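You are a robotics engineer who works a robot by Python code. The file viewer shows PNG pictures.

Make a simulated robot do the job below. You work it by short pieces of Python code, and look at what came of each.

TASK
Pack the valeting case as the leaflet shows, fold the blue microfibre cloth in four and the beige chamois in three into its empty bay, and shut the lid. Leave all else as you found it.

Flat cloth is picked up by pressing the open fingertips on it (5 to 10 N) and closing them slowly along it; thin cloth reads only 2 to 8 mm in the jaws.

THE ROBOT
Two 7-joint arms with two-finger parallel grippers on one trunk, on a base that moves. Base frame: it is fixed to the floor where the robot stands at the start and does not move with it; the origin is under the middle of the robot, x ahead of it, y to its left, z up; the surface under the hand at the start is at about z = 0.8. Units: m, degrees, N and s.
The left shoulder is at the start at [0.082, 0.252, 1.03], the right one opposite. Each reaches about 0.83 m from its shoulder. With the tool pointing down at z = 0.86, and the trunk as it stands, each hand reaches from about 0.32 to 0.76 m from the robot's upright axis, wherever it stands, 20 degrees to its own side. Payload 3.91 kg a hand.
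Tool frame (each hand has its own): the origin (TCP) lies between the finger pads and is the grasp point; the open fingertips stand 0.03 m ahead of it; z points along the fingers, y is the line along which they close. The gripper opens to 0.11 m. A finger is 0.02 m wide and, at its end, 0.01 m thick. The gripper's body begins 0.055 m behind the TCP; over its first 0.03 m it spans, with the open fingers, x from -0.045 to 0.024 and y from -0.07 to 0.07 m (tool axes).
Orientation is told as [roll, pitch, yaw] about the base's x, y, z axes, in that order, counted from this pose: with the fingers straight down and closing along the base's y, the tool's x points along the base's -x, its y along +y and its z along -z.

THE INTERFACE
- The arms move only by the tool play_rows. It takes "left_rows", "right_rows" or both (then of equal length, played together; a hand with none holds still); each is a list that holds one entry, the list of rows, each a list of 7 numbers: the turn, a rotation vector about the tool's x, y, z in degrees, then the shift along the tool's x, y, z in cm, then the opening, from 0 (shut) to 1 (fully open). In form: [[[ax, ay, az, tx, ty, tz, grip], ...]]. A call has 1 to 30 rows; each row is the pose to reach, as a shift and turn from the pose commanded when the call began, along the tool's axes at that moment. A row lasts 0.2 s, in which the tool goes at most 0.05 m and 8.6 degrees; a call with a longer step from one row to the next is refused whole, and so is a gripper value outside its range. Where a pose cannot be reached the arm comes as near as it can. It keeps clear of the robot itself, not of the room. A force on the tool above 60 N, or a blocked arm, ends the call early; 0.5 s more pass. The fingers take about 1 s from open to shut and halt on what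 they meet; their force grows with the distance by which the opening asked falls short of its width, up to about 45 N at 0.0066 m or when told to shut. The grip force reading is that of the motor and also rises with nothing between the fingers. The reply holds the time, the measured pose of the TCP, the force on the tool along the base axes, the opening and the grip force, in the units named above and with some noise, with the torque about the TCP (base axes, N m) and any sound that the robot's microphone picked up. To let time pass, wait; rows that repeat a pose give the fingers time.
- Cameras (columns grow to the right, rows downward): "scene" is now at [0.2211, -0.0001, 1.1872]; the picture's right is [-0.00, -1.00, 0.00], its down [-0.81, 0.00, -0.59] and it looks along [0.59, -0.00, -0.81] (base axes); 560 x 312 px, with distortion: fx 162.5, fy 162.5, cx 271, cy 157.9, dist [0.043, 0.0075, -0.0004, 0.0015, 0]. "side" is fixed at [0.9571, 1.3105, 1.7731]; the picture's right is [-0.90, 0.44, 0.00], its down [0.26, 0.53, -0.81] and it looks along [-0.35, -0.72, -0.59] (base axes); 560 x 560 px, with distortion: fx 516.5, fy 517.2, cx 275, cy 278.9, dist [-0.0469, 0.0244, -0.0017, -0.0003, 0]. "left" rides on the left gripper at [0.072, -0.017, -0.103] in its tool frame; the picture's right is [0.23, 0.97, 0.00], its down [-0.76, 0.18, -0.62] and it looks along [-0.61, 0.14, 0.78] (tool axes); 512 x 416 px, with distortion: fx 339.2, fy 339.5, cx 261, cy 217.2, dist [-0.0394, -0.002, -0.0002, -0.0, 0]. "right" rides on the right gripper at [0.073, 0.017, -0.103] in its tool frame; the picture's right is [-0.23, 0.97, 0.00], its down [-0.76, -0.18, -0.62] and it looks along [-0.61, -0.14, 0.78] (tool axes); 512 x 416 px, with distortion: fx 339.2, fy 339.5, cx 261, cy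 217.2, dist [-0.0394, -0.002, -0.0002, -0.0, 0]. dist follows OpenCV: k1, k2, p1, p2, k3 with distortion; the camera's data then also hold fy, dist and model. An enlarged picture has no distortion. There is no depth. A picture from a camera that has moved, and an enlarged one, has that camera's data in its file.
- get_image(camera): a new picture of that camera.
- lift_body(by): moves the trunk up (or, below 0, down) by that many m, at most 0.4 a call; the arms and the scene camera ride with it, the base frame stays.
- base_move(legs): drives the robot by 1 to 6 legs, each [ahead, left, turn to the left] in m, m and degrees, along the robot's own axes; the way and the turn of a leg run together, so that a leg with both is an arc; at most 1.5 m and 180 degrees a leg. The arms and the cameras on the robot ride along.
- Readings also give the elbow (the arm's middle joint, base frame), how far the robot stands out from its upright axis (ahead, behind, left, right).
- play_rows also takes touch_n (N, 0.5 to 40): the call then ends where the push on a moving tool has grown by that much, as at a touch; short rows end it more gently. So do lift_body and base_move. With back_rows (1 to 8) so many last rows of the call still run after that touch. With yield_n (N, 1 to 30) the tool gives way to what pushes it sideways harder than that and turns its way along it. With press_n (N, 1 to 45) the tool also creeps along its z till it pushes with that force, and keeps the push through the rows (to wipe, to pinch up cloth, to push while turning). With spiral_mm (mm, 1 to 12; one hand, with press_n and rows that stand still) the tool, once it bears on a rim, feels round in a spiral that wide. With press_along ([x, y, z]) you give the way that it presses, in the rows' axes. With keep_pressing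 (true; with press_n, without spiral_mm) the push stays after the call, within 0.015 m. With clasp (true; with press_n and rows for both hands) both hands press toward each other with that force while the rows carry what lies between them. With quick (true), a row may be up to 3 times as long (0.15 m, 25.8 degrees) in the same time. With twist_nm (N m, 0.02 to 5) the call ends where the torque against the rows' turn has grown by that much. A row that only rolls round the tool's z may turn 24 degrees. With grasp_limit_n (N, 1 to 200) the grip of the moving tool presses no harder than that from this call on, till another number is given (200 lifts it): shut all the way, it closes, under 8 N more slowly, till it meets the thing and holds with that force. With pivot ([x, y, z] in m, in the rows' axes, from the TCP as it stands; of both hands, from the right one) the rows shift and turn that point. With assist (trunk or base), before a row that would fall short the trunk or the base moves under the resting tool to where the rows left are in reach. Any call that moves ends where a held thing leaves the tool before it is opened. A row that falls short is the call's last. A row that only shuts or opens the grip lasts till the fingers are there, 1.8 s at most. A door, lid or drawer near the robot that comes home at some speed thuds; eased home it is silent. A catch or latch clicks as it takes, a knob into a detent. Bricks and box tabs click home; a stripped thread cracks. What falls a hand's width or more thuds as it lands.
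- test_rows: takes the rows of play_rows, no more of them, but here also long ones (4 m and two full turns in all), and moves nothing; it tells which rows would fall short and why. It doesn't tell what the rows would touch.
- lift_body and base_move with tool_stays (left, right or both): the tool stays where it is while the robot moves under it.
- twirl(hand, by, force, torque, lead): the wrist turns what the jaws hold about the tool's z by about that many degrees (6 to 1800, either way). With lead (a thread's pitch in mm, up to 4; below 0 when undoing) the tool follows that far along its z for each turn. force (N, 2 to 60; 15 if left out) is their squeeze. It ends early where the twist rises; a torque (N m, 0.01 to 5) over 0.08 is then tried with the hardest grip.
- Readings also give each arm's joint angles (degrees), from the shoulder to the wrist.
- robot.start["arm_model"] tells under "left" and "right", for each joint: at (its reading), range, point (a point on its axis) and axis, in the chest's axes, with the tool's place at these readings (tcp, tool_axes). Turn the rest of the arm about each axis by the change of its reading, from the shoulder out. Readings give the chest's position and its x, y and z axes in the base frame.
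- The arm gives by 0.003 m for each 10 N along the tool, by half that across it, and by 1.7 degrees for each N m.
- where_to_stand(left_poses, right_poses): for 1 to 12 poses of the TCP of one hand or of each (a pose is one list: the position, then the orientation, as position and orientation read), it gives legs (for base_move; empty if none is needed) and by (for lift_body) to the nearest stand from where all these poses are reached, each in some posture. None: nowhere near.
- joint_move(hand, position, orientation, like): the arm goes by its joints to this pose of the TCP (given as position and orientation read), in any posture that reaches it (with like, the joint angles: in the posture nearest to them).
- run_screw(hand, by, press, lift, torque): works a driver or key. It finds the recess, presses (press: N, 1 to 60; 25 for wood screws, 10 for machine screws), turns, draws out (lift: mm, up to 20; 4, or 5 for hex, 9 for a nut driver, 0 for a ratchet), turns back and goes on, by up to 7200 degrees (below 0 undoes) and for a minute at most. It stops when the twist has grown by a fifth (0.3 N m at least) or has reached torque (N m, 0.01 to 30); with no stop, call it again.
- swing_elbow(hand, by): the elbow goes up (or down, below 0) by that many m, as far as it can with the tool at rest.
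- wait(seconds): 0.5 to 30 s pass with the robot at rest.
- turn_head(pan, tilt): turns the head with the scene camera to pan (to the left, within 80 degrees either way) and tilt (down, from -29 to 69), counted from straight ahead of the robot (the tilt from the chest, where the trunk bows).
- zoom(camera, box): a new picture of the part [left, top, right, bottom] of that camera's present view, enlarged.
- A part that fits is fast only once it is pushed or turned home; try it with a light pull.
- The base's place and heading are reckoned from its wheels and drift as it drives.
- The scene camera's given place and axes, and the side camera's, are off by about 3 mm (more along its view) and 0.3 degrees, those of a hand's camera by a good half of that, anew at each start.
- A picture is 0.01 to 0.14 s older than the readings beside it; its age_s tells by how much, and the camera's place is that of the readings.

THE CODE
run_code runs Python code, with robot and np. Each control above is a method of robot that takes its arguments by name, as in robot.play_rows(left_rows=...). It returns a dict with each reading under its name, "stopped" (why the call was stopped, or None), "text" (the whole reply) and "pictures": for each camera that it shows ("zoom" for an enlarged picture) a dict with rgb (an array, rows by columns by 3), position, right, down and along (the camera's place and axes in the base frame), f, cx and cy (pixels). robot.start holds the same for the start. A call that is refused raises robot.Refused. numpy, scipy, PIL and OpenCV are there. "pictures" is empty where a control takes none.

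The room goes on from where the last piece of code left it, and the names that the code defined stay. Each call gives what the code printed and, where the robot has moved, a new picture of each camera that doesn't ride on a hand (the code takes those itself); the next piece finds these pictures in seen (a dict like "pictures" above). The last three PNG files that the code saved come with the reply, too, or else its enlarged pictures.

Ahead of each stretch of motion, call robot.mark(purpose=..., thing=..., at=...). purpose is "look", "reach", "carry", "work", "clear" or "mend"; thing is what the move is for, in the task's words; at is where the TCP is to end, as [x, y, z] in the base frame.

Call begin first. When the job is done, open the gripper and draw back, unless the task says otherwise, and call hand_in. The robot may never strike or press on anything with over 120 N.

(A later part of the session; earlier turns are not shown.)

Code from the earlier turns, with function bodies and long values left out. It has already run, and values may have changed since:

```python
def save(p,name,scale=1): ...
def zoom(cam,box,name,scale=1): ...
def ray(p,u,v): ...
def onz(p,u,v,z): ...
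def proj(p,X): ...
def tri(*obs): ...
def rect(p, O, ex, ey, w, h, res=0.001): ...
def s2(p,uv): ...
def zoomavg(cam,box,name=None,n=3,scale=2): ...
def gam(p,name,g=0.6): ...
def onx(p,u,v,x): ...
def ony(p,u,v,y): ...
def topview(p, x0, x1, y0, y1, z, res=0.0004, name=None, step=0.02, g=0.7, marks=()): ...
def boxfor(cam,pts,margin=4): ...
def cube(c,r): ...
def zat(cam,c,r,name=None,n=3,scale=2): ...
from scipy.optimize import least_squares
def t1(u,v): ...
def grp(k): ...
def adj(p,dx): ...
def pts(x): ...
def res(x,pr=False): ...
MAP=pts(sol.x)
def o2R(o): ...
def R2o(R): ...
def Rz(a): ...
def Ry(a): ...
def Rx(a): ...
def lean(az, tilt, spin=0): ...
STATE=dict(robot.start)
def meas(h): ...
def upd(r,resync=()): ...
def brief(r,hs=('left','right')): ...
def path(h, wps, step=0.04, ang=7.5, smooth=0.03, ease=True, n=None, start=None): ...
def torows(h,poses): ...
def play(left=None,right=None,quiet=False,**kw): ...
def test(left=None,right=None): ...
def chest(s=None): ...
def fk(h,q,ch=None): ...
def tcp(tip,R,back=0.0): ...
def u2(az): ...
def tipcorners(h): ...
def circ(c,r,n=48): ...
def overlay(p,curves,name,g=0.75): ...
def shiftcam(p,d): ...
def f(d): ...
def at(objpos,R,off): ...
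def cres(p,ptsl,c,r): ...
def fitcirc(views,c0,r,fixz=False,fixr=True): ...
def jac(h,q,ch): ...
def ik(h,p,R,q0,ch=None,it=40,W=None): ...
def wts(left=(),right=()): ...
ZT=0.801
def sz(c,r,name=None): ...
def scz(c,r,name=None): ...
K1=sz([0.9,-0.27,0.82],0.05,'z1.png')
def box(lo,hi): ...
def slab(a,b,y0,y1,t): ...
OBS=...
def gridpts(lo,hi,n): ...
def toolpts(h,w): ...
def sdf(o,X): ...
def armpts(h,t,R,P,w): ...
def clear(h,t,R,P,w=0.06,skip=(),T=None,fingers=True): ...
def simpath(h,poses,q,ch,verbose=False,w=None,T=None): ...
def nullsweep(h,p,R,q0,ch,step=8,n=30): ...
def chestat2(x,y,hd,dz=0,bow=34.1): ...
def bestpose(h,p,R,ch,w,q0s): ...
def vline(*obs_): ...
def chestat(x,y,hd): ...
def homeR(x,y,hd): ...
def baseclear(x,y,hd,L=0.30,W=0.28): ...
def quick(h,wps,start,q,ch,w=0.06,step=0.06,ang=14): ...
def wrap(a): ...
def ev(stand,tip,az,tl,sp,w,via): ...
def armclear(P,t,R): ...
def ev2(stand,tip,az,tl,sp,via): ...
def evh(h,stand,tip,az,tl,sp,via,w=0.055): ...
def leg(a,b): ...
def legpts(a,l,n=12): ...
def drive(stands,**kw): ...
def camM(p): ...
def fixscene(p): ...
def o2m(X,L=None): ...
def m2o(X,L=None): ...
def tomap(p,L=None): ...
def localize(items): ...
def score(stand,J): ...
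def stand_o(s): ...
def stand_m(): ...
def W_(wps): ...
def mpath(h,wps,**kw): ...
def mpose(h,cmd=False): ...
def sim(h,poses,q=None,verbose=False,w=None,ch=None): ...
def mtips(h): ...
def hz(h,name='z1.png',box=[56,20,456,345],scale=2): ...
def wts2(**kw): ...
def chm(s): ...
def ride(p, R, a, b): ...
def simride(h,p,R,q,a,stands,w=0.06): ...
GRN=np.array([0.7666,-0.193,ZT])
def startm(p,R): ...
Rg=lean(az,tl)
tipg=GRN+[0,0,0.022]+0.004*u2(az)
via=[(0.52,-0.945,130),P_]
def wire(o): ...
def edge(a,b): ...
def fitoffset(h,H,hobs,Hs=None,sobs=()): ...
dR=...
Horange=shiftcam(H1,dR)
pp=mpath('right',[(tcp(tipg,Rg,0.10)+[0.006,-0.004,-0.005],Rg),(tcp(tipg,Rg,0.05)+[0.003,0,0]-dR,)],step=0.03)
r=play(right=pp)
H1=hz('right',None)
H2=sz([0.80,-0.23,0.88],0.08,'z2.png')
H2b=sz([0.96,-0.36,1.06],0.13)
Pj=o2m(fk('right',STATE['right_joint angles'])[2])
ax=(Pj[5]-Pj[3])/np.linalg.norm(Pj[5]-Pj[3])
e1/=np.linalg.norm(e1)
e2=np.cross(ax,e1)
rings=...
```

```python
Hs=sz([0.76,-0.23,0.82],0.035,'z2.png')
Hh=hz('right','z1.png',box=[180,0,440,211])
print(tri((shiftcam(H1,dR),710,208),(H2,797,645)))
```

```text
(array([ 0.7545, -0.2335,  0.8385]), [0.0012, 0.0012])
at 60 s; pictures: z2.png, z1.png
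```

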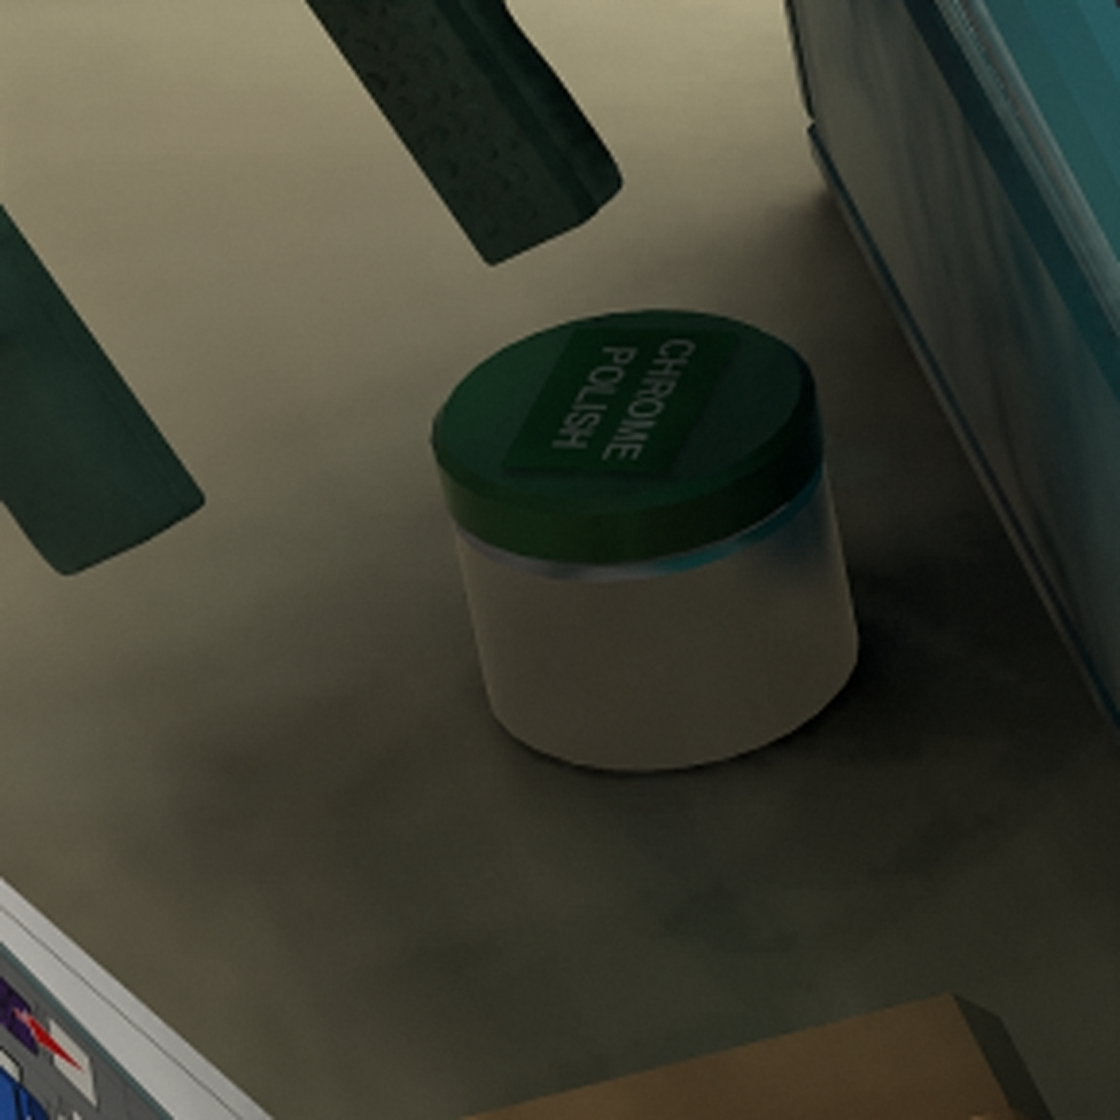

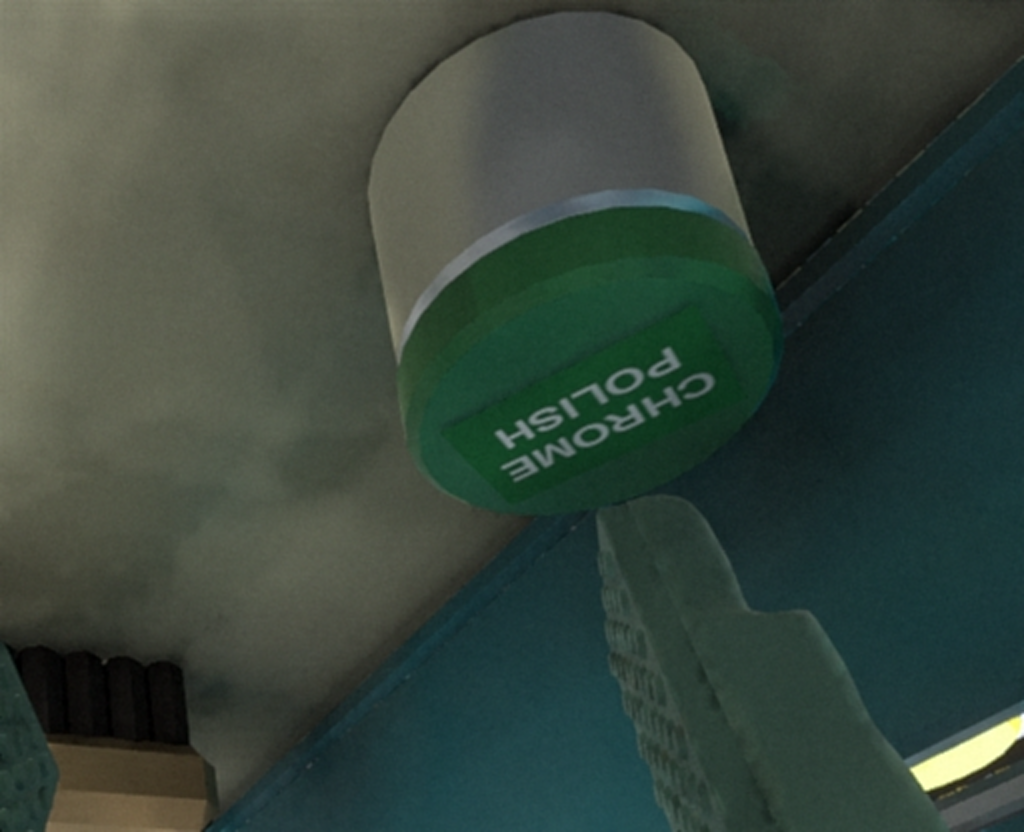

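```python
def toolpts(h,w):
    s=1 if h=='right' else -1
    parts={'housing':gridpts([-0.023,-0.058,-0.105],[0.023,0.058,-0.055],[3,9,4]),'darkbox':gridpts([-0.046,-0.02,-0.1],[-0.02,0.02,-0.06],[2,3,3]),
    'cam':gridpts([0.058,s*0.017-0.022,-0.135],[0.103,s*0.017+0.022,-0.09],[3,3,3])}
    f=[]
    for b in(-1,1):
        f.append(gridpts([-0.01,b*w/2,0.005],[0.01,b*(w/2+0.01),0.03],[2,2,4])); f.append(gridpts([-0.012,b*w/2,-0.055],[0.012,b*(w/2+0.016),0.005],[2,2,7]))
    parts['finger']=np.vstack(f); return parts
TP={}
def armpts(h,t,R,P,w):
    key=(h,round(w,3))
    if key not in TP: TP[key]=toolpts(h,w)
    X=[];rad=[];nm=[]
    for k,v in TP[key].items(): X.append(t+v@R.T); rad+=[0]*len(v); nm+=[k]*len(v)
    a=(P[5]-P[4])/np.linalg.norm(P[5]-P[4])
    for p1,p2,r1,r2,k,n in((P[1],P[3],0.068,0.066,'upper',7),(P[3],P[4],0.066,0.045,'elbow',3),(P[5]-0.17*a,P[5]-0.10*a,0.056,0.068,'fore',4),(P[5],t-0.12*R[:,2],0.05,0.042,'wrist',3)):
        X.append(np.linspace(p1,p2,n)); rad+=list(np.linspace(r1,r2,n)); nm+=[k]*n
    return np.vstack(X),np.array(rad),np.array(nm)
def clearall(h,t,R,P,w):
    X,rad,nm=armpts(h,t,R,P,w); X=o2m(X); out={}
    for k,o in OBS.items():
        d=sdf(o,X)-rad
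        if k in('table','foam'): d=np.where(nm=='finger',9,d)
        i=d.argmin()
        if d[i]<0.04: out[k]=(round(float(d[i]),3),str(nm[i]))
    return out
OBS['orange']=(np.array([0.905,-0.277,0.818]),Rz(-8),np.array([0.05,0.02,0.018]))
GRN=np.array([0.7545,-0.2335,ZT]); q0=STATE['right_joint angles']
print('now',clearall('right',*meas('right'),fk('right',q0)[2],0.066))
for az,tl in((130,32),(130,38),(138,32),(138,37),(145,30),(145,36),(155,30)):
    R=lean(az,tl); p=tcp(GRN+[0,0,0.022]+0.004*u2(az),R)
    pp=mpath('right',[(p,R)],step=0.02,ang=3); q=q0
    for a,b,g in pp: q,e,P=ik('right',a,b,q)
    print(az,tl,np.round(q),round(e,4),np.round(o2m(P[3]),2),clearall('right',a,b,P,0.062))
```

```text
now {'lid': (0.032, 'housing'), 'panel': (0.022, 'fore')}
130 32 [ 100.   98. -119.  112. -133.   28. -134.] 0.0002 [ 1.04 -0.45  1.19] {'lid': (0.008, 'housing'), 'wall_far': (0.008, 'finger'), 'panel': (0.02, 'fore')}
130 38 [ 106.  100. -128.  113. -150.   23. -121.] 0.0 [ 1.04 -0.46  1.19] {'lid': (0.015, 'housing'), 'wall_far': (0.008, 'finger'), 'panel': (0.005, 'fore')}
138 32 [  97.   98. -116.  110. -120.   23. -153.] 0.0001 [ 1.04 -0.45  1.2 ] {'lid': (0.016, 'housing'), 'wall_far': (0.011, 'finger'), 'panel': (0.014, 'fore')}
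138 37 [ 100.  100. -121.  110. -132.   17. -144.] 0.0003 [ 1.04 -0.46  1.19] {'lid': (0.022, 'housing'), 'wall_far': (0.011, 'finger'), 'panel': (0.001, 'fore')}
145 30 [  59.   97.  -81.  107. -104.   20. -171.] 0.0 [ 1.02 -0.44  1.22] {'lid': (0.02, 'housing'), 'wall_far': (0.014, 'finger'), 'panel': (0.022, 'fore')}
145 36 [  87.   98. -110.  108. -108.   14. -171.] 0.0001 [ 1.04 -0.45  1.2 ] {'lid': (0.028, 'housing'), 'wall_far': (0.014, 'finger'), 'panel': (0.002, 'fore'), 'orange': (0.032, 'cam')}
155 30 [ -24.  120.  -26.  103. -108.  -15. -153.] 0.0 [ 0.9  -0.38  1.3 ] {'lid': (0.027, 'darkbox'), 'wall_far': (0.019, 'finger'), 'orange': (0.039, 'cam')}
at 60 s; pictures: none, as the robot has not moved
```

```python
gb=[(492,715),(530,748),(590,768),(650,771),(720,762),(790,732),(840,692),(858,655)]
x,e=fitcirc([(Hs,gb)],GRN,0.0226,True,False); print(x,e); G=x[:3]
hb=[(369,190),(385,130),(430,70),(490,30),(560,13),(620,15),(670,38),(697,75)]
ht=[(410,440),(440,485),(500,511),(560,514),(640,495),(710,455),(760,405),(781,345)]
tc=mtips('right'); print(proj(Hs,tc))
def f(d):
    q=shiftcam(Hh,d[:3]); Gc=G+[d[3],d[4],0]
    r=cres(q,hb,Gc,0.0226)+cres(q,ht,Gc+[0,0,0.0375],0.0228)+cres(Hs,gb,Gc,0.0226)
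    for i,uv in((3,(492,265)),(0,(205,499))): r+=list(2*(proj(Hs,tc[i]+d[:3])[0]-uv)/Hs['f']*((tc[i]-Hs['position'])@Hs['along']))
    return r
s=least_squares(f,np.zeros(5)); print(s.x,np.round(s.fun,4)); dR=s.x[:3]; GT=G+[s.x[3],s.x[4],0]; print(GT,GT-dR)
```

```text
[ 0.7534 -0.2339  0.801   0.0222] 0.00040048578213607716
[[226.7786 518.1501]
 [126.103  562.8397]
 [581.1094 246.2456]
 [480.904  291.5065]]
[-0.0006  0.0008  0.0047  0.0016  0.0002] [ 0.0005  0.0004  0.0005  0.0002 -0.0005 -0.0007 -0.0011 -0.0016  0.0002 -0.0005 -0.0006 -0.0006 -0.0009 -0.0016 -0.0016 -0.0014 -0.0019 -0.0023 -0.0017
 -0.0011 -0.0002 -0.0001  0.0005  0.0012 -0.0027 -0.0012  0.005  -0.003 ]
[ 0.755  -0.2337  0.801 ] [ 0.7557 -0.2345  0.7963]
at 60 s; pictures: none, as the robot has not moved
```

```python
az,tl=141,30; Rg=lean(az,tl); GTt=np.array([0.7555,-0.2343,0.797]); tipg=GTt+[0,0,0.022]+0.0045*u2(az)
pp=mpath('right',[(tcp(tipg,Rg,0.042),Rg,0.58),(tcp(tipg,Rg),)],step=0.012,ang=4,smooth=0.008)
q=STATE['right_joint angles']
for p,R,g in pp:
    q,e,P=ik('right',p,R,q); X=o2m(p+TP.setdefault(('right',0.064),toolpts('right',0.064))['finger']@R.T)
    d=np.maximum(np.linalg.norm((X-GTt)[:,:2],axis=1)-0.023,X[:,2]-GTt[2]-0.038).min()
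    print(np.round(q),round(d,4),clearall('right',p+dR,R,P+dR,g*0.11))
test(right=pp)
```

```text
[  98.  105. -111.  112. -114.   30. -157.] 0.0206 {'lid': (0.028, 'housing'), 'wall_far': (0.037, 'finger'), 'panel': (0.027, 'fore')}
[  97.  105. -110.  113. -111.   30. -162.] 0.0185 {'lid': (0.026, 'housing'), 'wall_far': (0.033, 'finger'), 'panel': (0.027, 'fore')}
[  96.  104. -110.  114. -109.   30. -166.] 0.0163 {'lid': (0.024, 'housing'), 'wall_far': (0.03, 'finger'), 'panel': (0.028, 'fore')}
[  96.  104. -111.  113. -108.   29. -168.] 0.0156 {'lid': (0.022, 'housing'), 'wall_far': (0.026, 'finger'), 'panel': (0.026, 'fore')}
[  96.  102. -112.  112. -110.   28. -167.] 0.0117 {'lid': (0.02, 'housing'), 'wall_far': (0.021, 'finger'), 'panel': (0.023, 'fore')}
[  96.  100. -113.  110. -111.   26. -165.] 0.0095 {'lid': (0.019, 'housing'), 'wall_far': (0.017, 'finger'), 'panel': (0.021, 'fore')}
[  95.   98. -114.  109. -112.   25. -163.] 0.0091 {'lid': (0.017, 'housing'), 'wall_far': (0.013, 'finger'), 'panel': (0.019, 'fore')}
[  95.   97. -114.  108. -112.   24. -163.] 0.0093 {'lid': (0.016, 'housing'), 'wall_far': (0.011, 'finger'), 'panel': (0.019, 'fore')}
8 rows: every row is in reach
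at 60 s; pictures: scene, side
```

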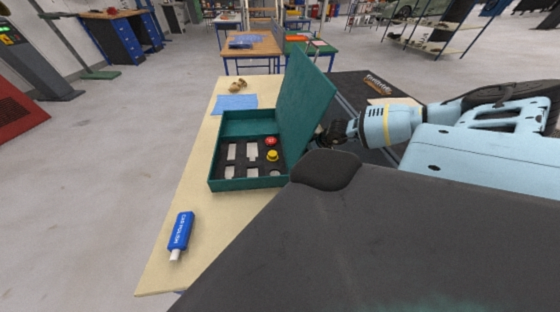

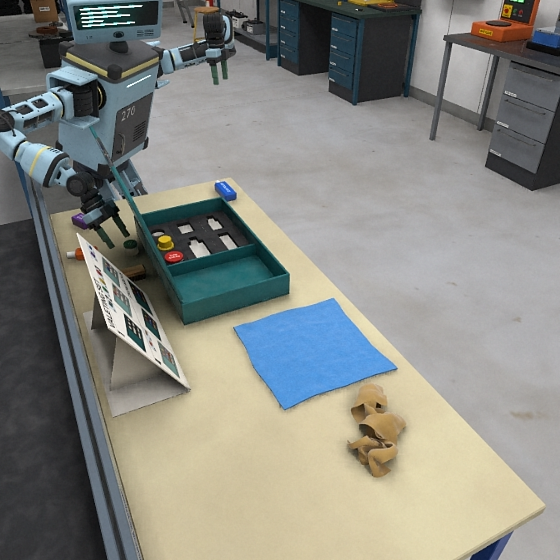

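```python
robot.mark(purpose='reach',thing='green chrome polish tin',at=list(m2o(tcp(tipg,Rg))))
r=play(right=pp,touch_n=8)
if not r['stopped']:
    r=play(right=[(pp[-1][0],pp[-1][1],0.0)],grasp_limit_n=25)
pT,RT=mpose('right'); objR=RT.T@(GTt-pT); print(objR)
H3=hz('right',None); overlay(H3,[circ(GTt,0.0226),circ(GTt+[0,0,0.0375],0.0228)],'z1.png')
H2=sz([0.78,-0.25,0.87],0.07,'z2.png')
```

```text
!! right off target by [ 0.0087 -0.0068  0.0214]
t 62.6 stopped: stopped in row 7 (right hand): the force on the tool changed by as much as was asked; the commanded pose now lies on the row's line, as far along as the tool got
right [ 0.7706 -0.2521  0.8664] [  0.  -30.3 141. ] F [-0.5, -0.2, 1.8] T [0.0, 0.05, -0.03] w 0.064 gf 0.1 
    elbow [1.045, -0.471, 1.2051] [93.9, 101.2, -110.5, 111.4, -109.3, 26.6, -166.6]
  | right joints allow a turn about the tool's z of: [350.0, -10.0] / stops so far: 1 / stopped in row 7 (right hand): the force on the tool changed by as much as was asked; the commanded pose now lies on the row's line, as far along as the tool got
[0.0164 0.0001 0.0708]
at 63 s; pictures: scene, side, z1.png, z2.png
```

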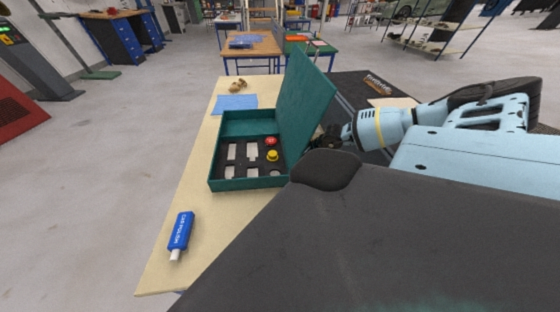

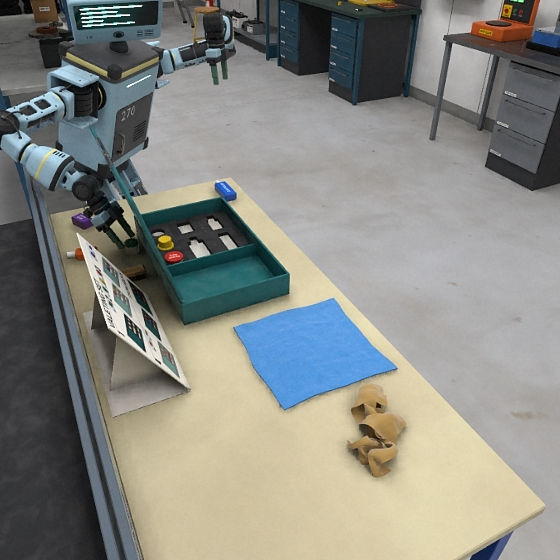

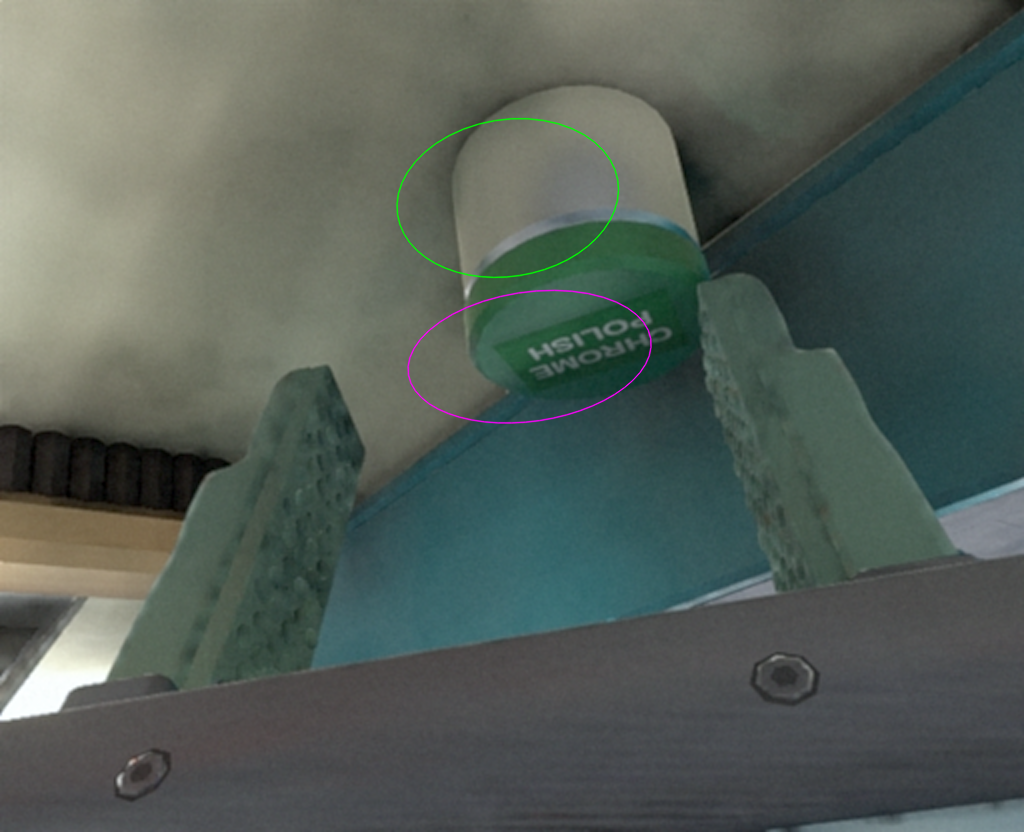

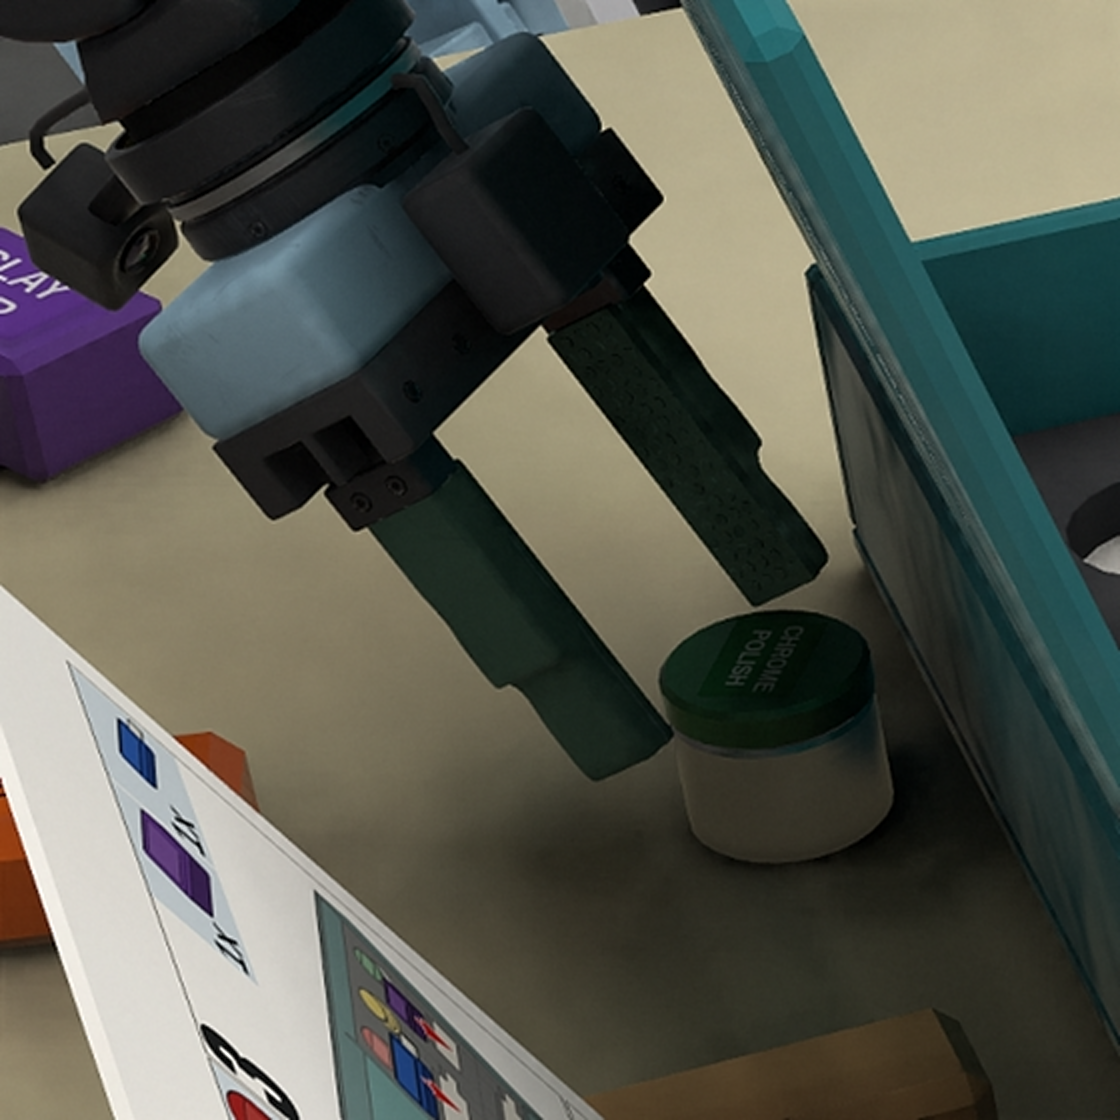

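```python
Hs=sz([0.76,-0.24,0.82],0.035); overlay(Hs,[circ(G,0.0226),circ(G+[0,0,0.0375],0.0228),mtips('right')[:2]+dR,mtips('right')[2:]+dR],'z2.png',g=0.6)
gb=[(693,828),(720,851),(770,861),(820,855),(865,833),(892,800)]
print(fitcirc([(H2,gb)],G,0.0226,True,False),G)
hb=[(453,190),(470,140),(510,105),(560,87),(610,88),(650,104),(673,135)]
print(fitcirc([(H3,hb)],GTt,0.0226,True,False),GTt)
```

```text
(array([ 0.7484, -0.2422,  0.801 ,  0.0219]), 0.00038981841810780196) [ 0.7534 -0.2339  0.801 ]
(array([ 0.7506, -0.2464,  0.797 ,  0.0222]), 0.00021896346628198435) [ 0.7555 -0.2343  0.797 ]
at 63 s; pictures: z2.png
```

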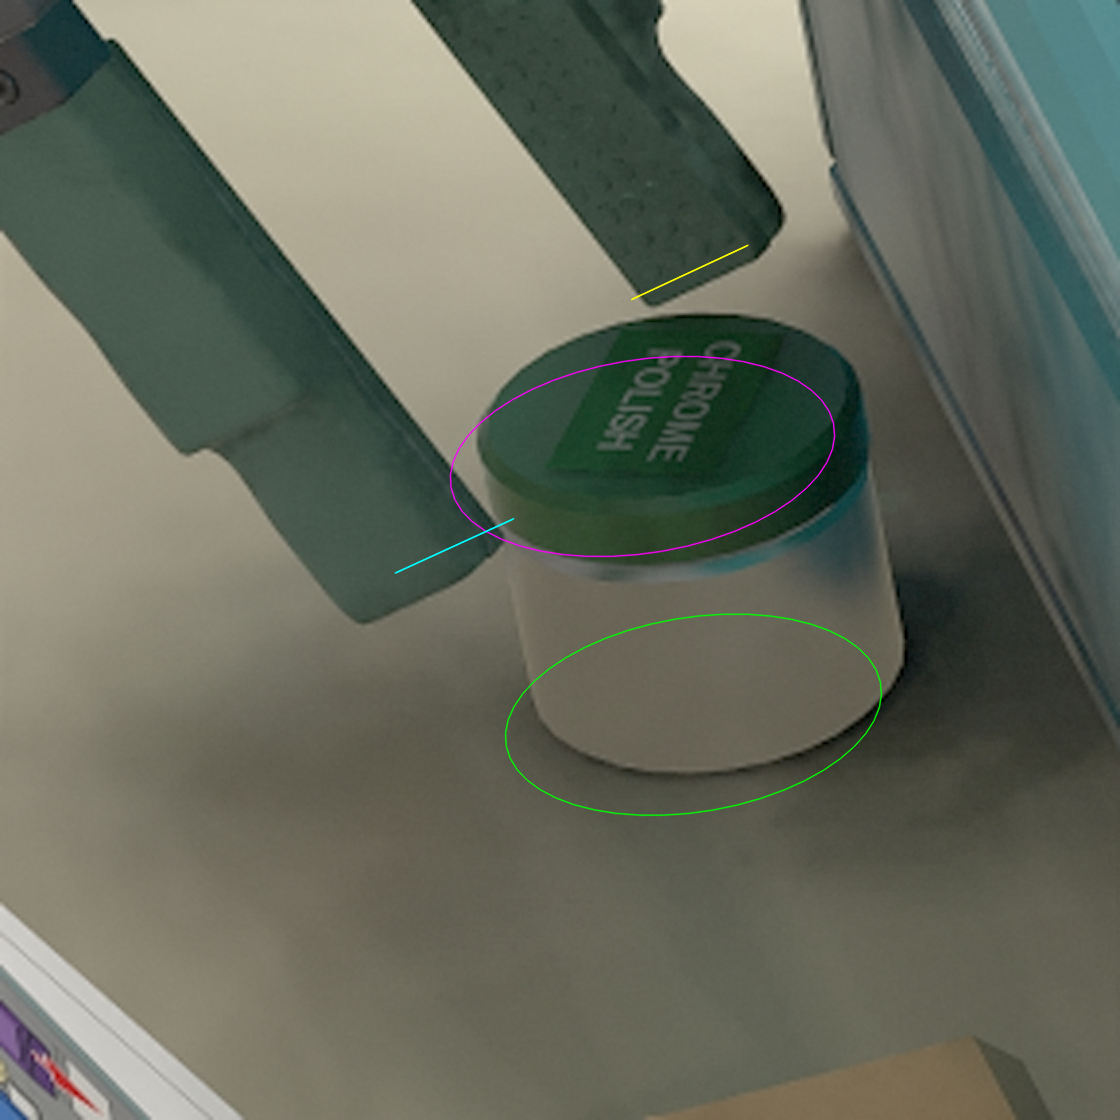

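```python
dR=np.array([-0.0027,0.002,0.0035]); GTt=np.array([0.751,-0.246,0.7975])
for az,tl in((141,31),(145,32),(148,32)):
    Rg=lean(az,tl); tipg=GTt+[0,0,0.022]+0.003*u2(az)+0.0015*u2(az-90)
    pp=mpath('right',[(mpose('right')[0]+[0.001,-0.003,0.004],None,0.55),(tcp(tipg,Rg,0.027),Rg,0.55),(tcp(tipg,Rg),)],step=0.008,ang=3,smooth=0.004)
    q=STATE['right_joint angles']; print(az)
    for p,R,g in pp:
        q,e,P=ik('right',p,R,q); X=o2m(p+TP.setdefault(('right',0.06),toolpts('right',0.06))['finger']@R.T)
        d=np.maximum(np.linalg.norm((X-GTt)[:,:2],axis=1)-0.023,X[:,2]-GTt[2]-0.038).min()
        print(np.round(q),round(d,4),clearall('right',p+dR,R,P+dR,g*0.11))
    test(right=pp)
```

```text
141
[  94.  102. -110.  112. -110.   27. -166.] 0.0026 {'lid': (0.018, 'housing'), 'wall_far': (0.019, 'finger'), 'panel': (0.024, 'fore')}
[  94.  103. -111.  114. -112.   27. -164.] 0.0071 {'lid': (0.018, 'housing'), 'wall_far': (0.019, 'finger'), 'panel': (0.024, 'fore')}
[  94.  102. -112.  114. -114.   26. -162.] 0.01 {'lid': (0.018, 'housing'), 'wall_far': (0.017, 'finger'), 'panel': (0.022, 'fore')}
[  94.  101. -112.  113. -116.   25. -160.] 0.0056 {'lid': (0.016, 'housing'), 'wall_far': (0.015, 'finger'), 'panel': (0.02, 'fore')}
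[  94.  100. -113.  112. -117.   24. -159.] 0.0056 {'lid': (0.015, 'housing'), 'wall_far': (0.012, 'finger'), 'panel': (0.019, 'fore')}
[  94.   99. -114.  111. -118.   24. -158.] 0.0061 {'lid': (0.014, 'housing'), 'wall_far': (0.009, 'finger'), 'panel': (0.018, 'fore')}
[  94.   98. -114.  111. -118.   23. -157.] 0.0057 {'lid': (0.013, 'housing'), 'wall_far': (0.008, 'finger'), 'panel': (0.018, 'fore')}
7 rows: every row is in reach
145
[  94.  102. -110.  112. -109.   27. -167.] 0.0026 {'lid': (0.019, 'housing'), 'wall_far': (0.019, 'finger'), 'panel': (0.024, 'fore')}
[  93.  103. -111.  113. -108.   25. -170.] 0.0072 {'lid': (0.022, 'housing'), 'wall_far': (0.02, 'finger'), 'panel': (0.021, 'fore')}
[  84.  102. -104.  113. -107.   21. -171.] 0.0099 {'lid': (0.023, 'housing'), 'wall_far': (0.02, 'finger'), 'panel': (0.021, 'fore')}
[  84.  101. -105.  112. -108.   21. -170.] 0.0056 {'lid': (0.022, 'housing'), 'wall_far': (0.017, 'finger'), 'panel': (0.019, 'fore')}
[  84.  100. -105.  111. -110.   20. -168.] 0.0055 {'lid': (0.021, 'housing'), 'wall_far': (0.014, 'finger'), 'panel': (0.017, 'fore')}
[  84.   98. -106.  110. -111.   19. -167.] 0.006 {'lid': (0.019, 'housing'), 'wall_far': (0.011, 'finger'), 'panel': (0.016, 'fore')}
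[  84.   98. -106.  109. -111.   19. -167.] 0.0056 {'lid': (0.019, 'housing'), 'wall_far': (0.009, 'finger'), 'panel': (0.016, 'fore')}
7 rows: every row is in reach
148
[  94.  102. -110.  112. -109.   27. -167.] 0.0026 {'lid': (0.018, 'housing'), 'wall_far': (0.019, 'finger'), 'panel': (0.024, 'fore')}
[  82.  102. -101.  112. -107.   23. -170.] 0.0047 {'lid': (0.021, 'housing'), 'wall_far': (0.021, 'finger'), 'panel': (0.026, 'fore')}
[  49.  102.  -74.  112. -103.   15. -171.] 0.0089 {'lid': (0.025, 'housing'), 'wall_far': (0.022, 'finger'), 'panel': (0.035, 'fore')}
[  29.  104.  -59.  111. -101.    8. -171.] 0.0101 {'lid': (0.027, 'housing'), 'wall_far': (0.022, 'finger'), 'panel': (0.04, 'fore')}
[  29.  103.  -59.  111. -103.    9. -170.] 0.0056 {'lid': (0.025, 'housing'), 'wall_far': (0.019, 'finger'), 'panel': (0.035, 'fore')}
[  29.  101.  -59.  110. -104.   10. -170.] 0.0055 {'lid': (0.024, 'housing'), 'wall_far': (0.015, 'finger'), 'panel': (0.032, 'fore')}
[  30.  100.  -58.  109. -105.   10. -169.] 0.006 {'lid': (0.022, 'housing'), 'wall_far': (0.012, 'finger'), 'panel': (0.028, 'fore')}
[  30.   99.  -58.  108. -106.   11. -169.] 0.0056 {'lid': (0.022, 'housing'), 'wall_far': (0.011, 'finger'), 'panel': (0.027, 'fore')}
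8 rows: every row is in reach
at 63 s; pictures: scene, side
```

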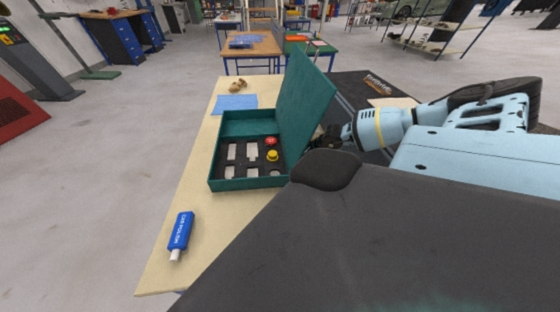

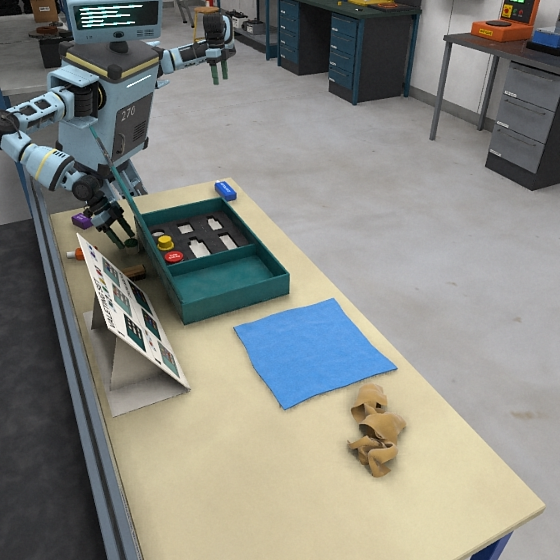

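```python
az,tl=143,31
Rg=lean(az,tl); tipg=GTt+[0,0,0.022]+0.003*u2(az)+0.001*u2(az-90)
pp=mpath('right',[(mpose('right')[0]+[0.001,-0.003,0.004],None,0.55),(tcp(tipg,Rg,0.027),Rg,0.55),(tcp(tipg,Rg),)],step=0.008,ang=3,smooth=0.004)
robot.mark(purpose='mend',thing='green chrome polish tin, which had shifted',at=list(m2o(tcp(tipg,Rg))))
r=play(right=pp,touch_n=6)
if not r['stopped']:
    r=play(right=[(pp[-1][0],pp[-1][1],0.0)],grasp_limit_n=25)
pT,RT=mpose('right'); objR=RT.T@(GTt-pT); print(objR)
H3=hz('right',None); overlay(H3,[circ(GTt,0.0226),circ(GTt+[0,0,0.0375],0.0228)],'z1.png')
H2=sz([0.78,-0.25,0.87],0.07,'z2.png')
```

```text
t 64.7 stopped: None
right [ 0.7602 -0.2567  0.8441] [  0.1 -30.4 142.3] F [0.0, 0.2, -0.2] T [-0.01, -0.01, 0.0] w 0.0611 gf 0.0 
    elbow [1.0331, -0.457, 1.1991] [92.2, 97.8, -112.7, 110.0, -114.3, 23.1, -161.9]
  | right joints allow a turn about the tool's z of: [340.0, -10.0] / stops so far: 1
t 65.9 stopped: None
right [ 0.761  -0.2577  0.8436] [ -0.1 -30.9 142.5] F [-0.3, -0.3, 0.2] T [0.01, -0.02, -0.01] w 0.0449 gf 22.2 
    elbow [1.0339, -0.4578, 1.2] [92.1, 98.1, -113.0, 110.2, -115.6, 22.3, -161.0]
  | right joints allow a turn about the tool's z of: [340.0, -10.0] / stops so far: 1
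[0.0118 0.0014 0.0467]
at 66 s; pictures: scene, side, z1.png, z2.png
```

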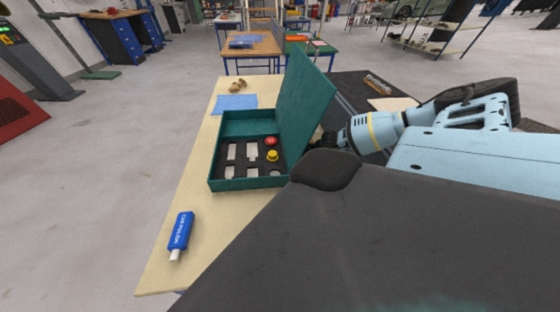

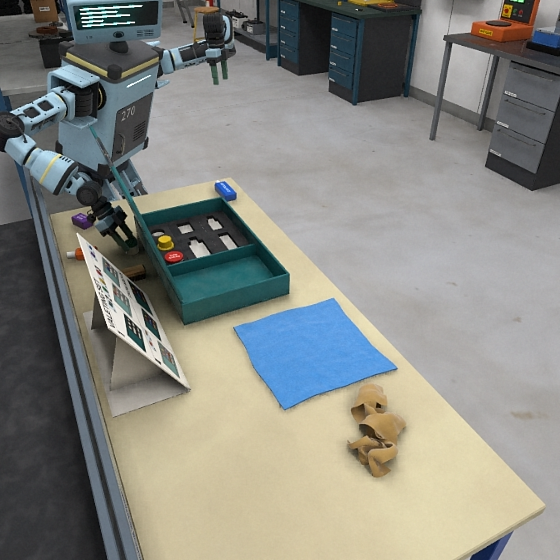

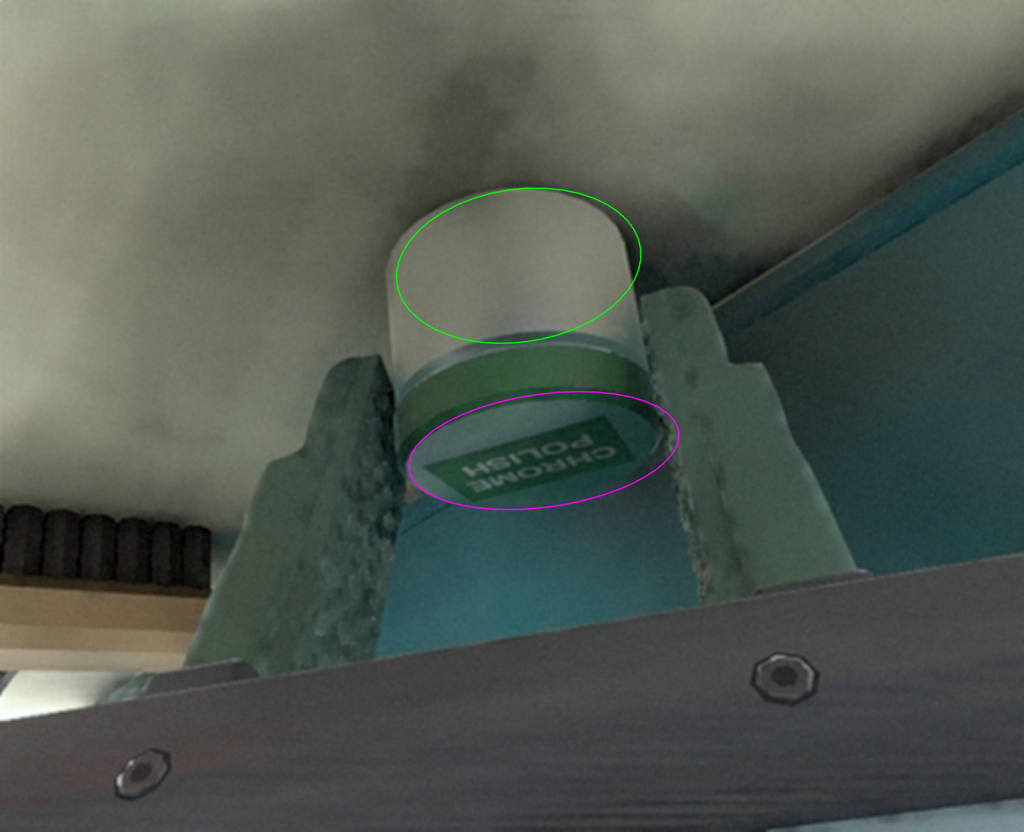

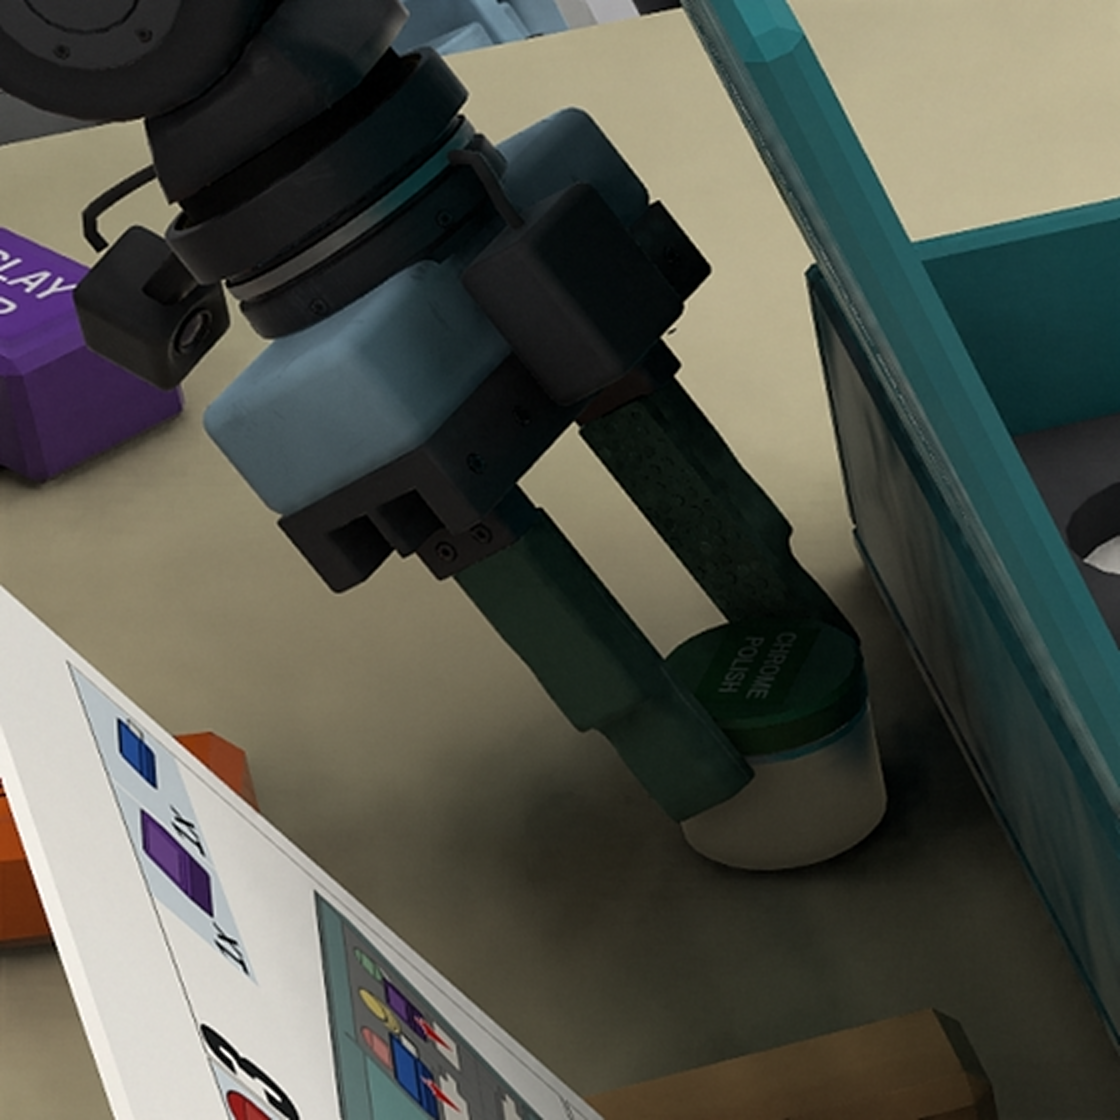

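```python
objR[1]=-0.0002; objG=objR.copy(); RgG=RT.copy(); Pn=stand_m()
CLAY=np.array([0.873,-0.505,ZT]); BLUE=np.array([0.297,-0.49,ZT])
def chain(h,segs,q,start,ch,w=0.05):
    for nm,wps in segs:
        pp=mpath(h,wps,start=start); print(nm,end=' '); q=sim(h,pp,q,ch=ch,w=w); start=pp[-1][:2]
    return q,start
E2=(np.array([0.825,-0.35,0.925]),Rz(-18)@RgG)
ppo=mpath('right',[(pT+[0.012,-0.012,0.035],),([0.80,-0.30,0.915],Rz(-8)@RgG),E2])
qE=sim('right',ppo,w=0.045); test(right=ppo)
for Q2 in((0.27,-0.93,120),(0.31,-0.94,125)):
    print('====',Q2); via2=[(0.52,-0.955,130),Q2]
    simride('right',*E2,qE,Pn,via2,w=0.045); EQ=ride(*E2,Pn,Q2); print(EQ[0])
    Rp=Rz(25-142.5)@RgG
    Rc=lean(119,-10); Rcp=lean(90,-10); Rb=lean(90,18)
    segs=[('g_place',[([0.60,-0.40,0.975],Rz(-55)@RgG),(at([0.625,-0.295,0.905],Rp,objG),Rp),(at(MAP['h_grn']+[0,0,0.018],Rp,objG),),(at(MAP['h_grn']-[0,0,0.014],Rp,objG),)]),
    ('c_pick',[([0.60,-0.30,0.95],),([0.66,-0.47,0.97],lean(70,5)),(tcp(CLAY+[0,0,0.017],Rc,0.07),Rc),(tcp(CLAY+[0,0,0.017],Rc),)]),
    ('c_place',[([0.82,-0.5,0.93],),([0.62,-0.46,0.96],Rcp),([0.546,-0.28,0.94],),(tcp([0.546,-0.274,0.829],Rcp),)]),
    ('b_pick',[([0.546,-0.28,0.94],),([0.40,-0.42,0.95],Rb),(tcp(BLUE+[0,0,0.017],Rb,0.05),),(tcp(BLUE+[0,0,0.017],Rb),)]),
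    ('b_place',[([0.32,-0.45,0.96],),([0.5,-0.2,0.96],),([0.546,-0.13,0.92],),(tcp([0.546,-0.115,0.829],Rb),)])]
    chain('right',segs,qE,startm(*EQ),chm(Q2))
```

```text
sim 5 rows: clear ((0.017, 'fore', 'panel'), 0) joint margin (6, 4, 4) err 0.0001 max dq 10 end q [  97.  125. -111.  138. -131.   39. -139.]
5 rows: every row is in reach
==== (0.27, -0.93, 120)
ride ((0.046, 'fore', 'panel'), array([  0.64,  -0.88, 135.39]))
[ 0.5925 -0.4652  0.925 ]
g_place sim 15 rows: clear ((-0.0, 'finger', 'wall_r'), 14) joint margin (7, 4, 0) err 0.0 max dq 8 end q [  99.   81. -112.   94. -125.   73.  -58.]
c_pick sim 19 rows: clear ((0.002, 'finger', 'wall_r'), 0) joint margin (0, 7, 14) err 0.1527 max dq 48 end q [  -3.  112.  -66.  110.  -89.   10. -172.]
c_place sim 16 rows: clear ((0.039, 'finger', 'wall_r'), 11) joint margin (0, 7, 0) err 0.1477 max dq 31 end q [  81.   69.  -79.   69.  -89.   81. -152.]
b_pick sim 14 rows: clear ((0.037, 'finger', 'wall_r'), 3) joint margin (6, 4, 10) err 0.0001 max dq 12 end q [  74.   54.  -89.  130. -140.   89.  -70.]
b_place sim 16 rows: clear ((0.051, 'finger', 'wall_near'), 6) joint margin (10, 4, 2) err 0.0001 max dq 11 end q [  83.   58.  -76.   46. -100.   57. -160.]
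==== (0.31, -0.94, 125)
ride ((0.046, 'fore', 'panel'), array([  0.64,  -0.88, 135.39]))
[ 0.5908 -0.4488  0.925 ]
g_place sim 16 rows: clear ((-0.0, 'finger', 'wall_r'), 15) joint margin (6, 4, 1) err 0.0 max dq 8 end q [ 102.   83. -115.   97. -124.   74.  -53.]
c_pick sim 19 rows: clear ((0.002, 'finger', 'wall_r'), 0) joint margin (0, 7, 15) err 0.1356 max dq 26 end q [  29.  111.  -91.  111.  -92.   19. -172.]
c_place sim 16 rows: clear ((0.039, 'finger', 'wall_r'), 11) joint margin (0, 7, 0) err 0.118 max dq 25 end q [  85.   73.  -88.   73.  -85.   77. -148.]
b_pick sim 14 rows: clear ((0.037, 'finger', 'wall_r'), 3) joint margin (8, 4, 10) err 0.0001 max dq 11 end q [  80.   53.  -95.  128. -137.   88.  -64.]
b_place sim 16 rows: clear ((0.051, 'finger', 'wall_near'), 6) joint margin (11, 4, 2) err 0.0001 max dq 11 end q [  85.   63.  -85.   51.  -96.   55. -154.]
at 66 s; pictures: scene, side
```

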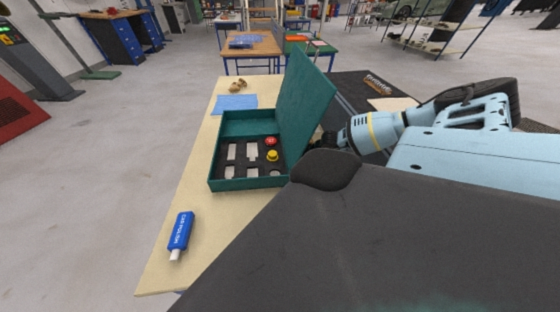

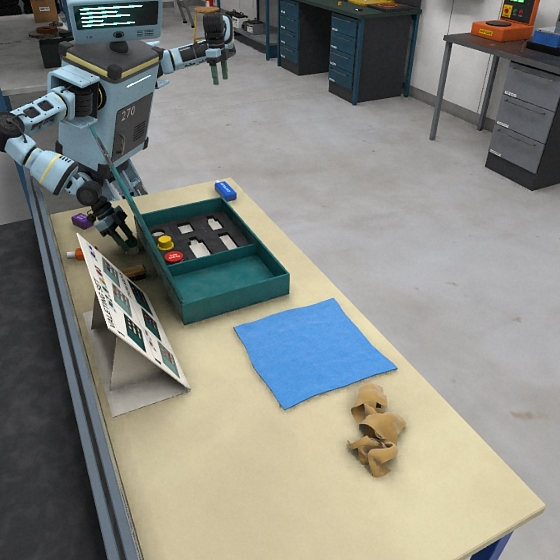

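```python
Q2=(0.28,-0.93,121); via2=[(0.52,-0.955,130),Q2]; EQ=ride(*E2,Pn,Q2)
Rp=Rz(2-142.5)@RgG
Rc=lean(-61,8); Rcp=lean(-90,8); Rb=lean(-90,-15)
segs=[('g_place',[([0.60,-0.39,0.975],Rz(-65)@RgG),(at([0.625,-0.29,0.905],Rp,objG),Rp),(at(MAP['h_grn']+[0,0,0.018],Rp,objG),),(at(MAP['h_grn']-[0,0,0.014],Rp,objG),)]),
    ('c_pick',[([0.60,-0.29,0.95],),([0.66,-0.47,0.97],lean(-25,15)),(tcp(CLAY+[0,0,0.017],Rc,0.07),Rc),(tcp(CLAY+[0,0,0.017],Rc),)]),
    ('c_place',[([0.82,-0.5,0.93],),([0.62,-0.46,0.96],Rcp),([0.546,-0.28,0.94],),(tcp([0.546,-0.274,0.829],Rcp),)]),
    ('b_pick',[([0.546,-0.28,0.94],),([0.40,-0.42,0.95],Rb),(tcp(BLUE+[0,0,0.017],Rb,0.05),),(tcp(BLUE+[0,0,0.017],Rb),)]),
    ('b_place',[([0.32,-0.45,0.96],),([0.5,-0.2,0.96],),([0.546,-0.13,0.92],),(tcp([0.546,-0.115,0.829],Rb),)])]
chain('right',segs,qE,startm(*EQ),chm(Q2))
robot.mark(purpose='carry',thing='green chrome polish tin',at=list(m2o(at(MAP['h_grn']-[0,0,0.014],Rp,objG))))
r=play(right=mpath('right',[(pT+[0.012,-0.012,0.035],),([0.80,-0.30,0.915],Rz(-8)@RgG),E2],step=0.03))
if not r['stopped']:
    simride('right',*mpose('right'),STATE['right_joint angles'],Pn,via2,w=0.045)
    r=drive([stand_o(s) for s in via2]); brief(r,['right']); print(stand_m(),mpose('right')[0])
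H1=hz('right',None,box=[0,0,512,416])
overlay(H1,[np.array([[0.707,-0.345,0.801],[0.707,-0.345,0.877],[0.374,-0.345,0.877],[0.374,-0.345,0.801]])],'z1.png')
```

```text
g_place sim 18 rows: clear ((0.01, 'finger', 'wall_r'), 16) joint margin (6, 4, 0) err 0.0 max dq 8 end q [ 100.   75. -112.   84. -113.   81.  -43.]
c_pick sim 16 rows: clear ((0.009, 'finger', 'wall_r'), 0) joint margin (17, 6, 6) err 0.0 max dq 7 end q [ 122.  126. -122.   86. -101.   75.  -33.]
c_place sim 16 rows: clear ((0.012, 'cam', 'lid'), 4) joint margin (18, 2, 2) err 0.0 max dq 12 end q [ 109.   70. -121.   73.  -76.   68.   30.]
b_pick sim 14 rows: clear ((0.037, 'finger', 'wall_r'), 3) joint margin (8, 4, 10) err 0.0 max dq 11 end q [ 104.   48. -122.  129. -130.   73.  123.]
b_place sim 16 rows: clear ((0.051, 'finger', 'wall_near'), 6) joint margin (11, 4, 2) err 0.0001 max dq 12 end q [ 100.   55. -115.   42.  -73.   51.   17.]
t 67.7 stopped: None
right [ 0.822  -0.3552  0.9245] [  0.  -30.6 124.1] F [-0.2, -0.1, -0.8] T [0.0, -0.03, -0.02] w 0.0447 gf 21.9 
    elbow [1.105, -0.593, 1.2219] [99.1, 125.0, -112.3, 138.2, -131.0, 40.3, -139.5]
  | right joints allow a turn about the tool's z of: [340.0, -80.0] / stops so far: 1
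ride ((0.045, 'fore', 'panel'), array([  0.64,  -0.88, 135.39]))
[[0.027, 0.135, -5.392], [0.16, 0.181, -9.0]] -> [0.2719, -0.9348, 120.4] None t 71.9
t 71.9 stopped: None
right [ 0.5882 -0.4654  0.9245] [  0.  -30.6 109.4] F [0.0, 0.3, -1.1] T [-0.03, -0.01, -0.01] w 0.0447 gf 22.0 
    elbow [0.802, -0.7669, 1.223] [99.0, 125.0, -112.3, 138.1, -130.9, 40.2, -139.7]
  | stops so far: 1
(np.float64(0.2771588253136707), np.float64(-0.9329156776956415), np.float64(120.69193312465495)) [ 0.5911 -0.4619  0.9245]
at 72 s; pictures: scene, side, z1.png
```

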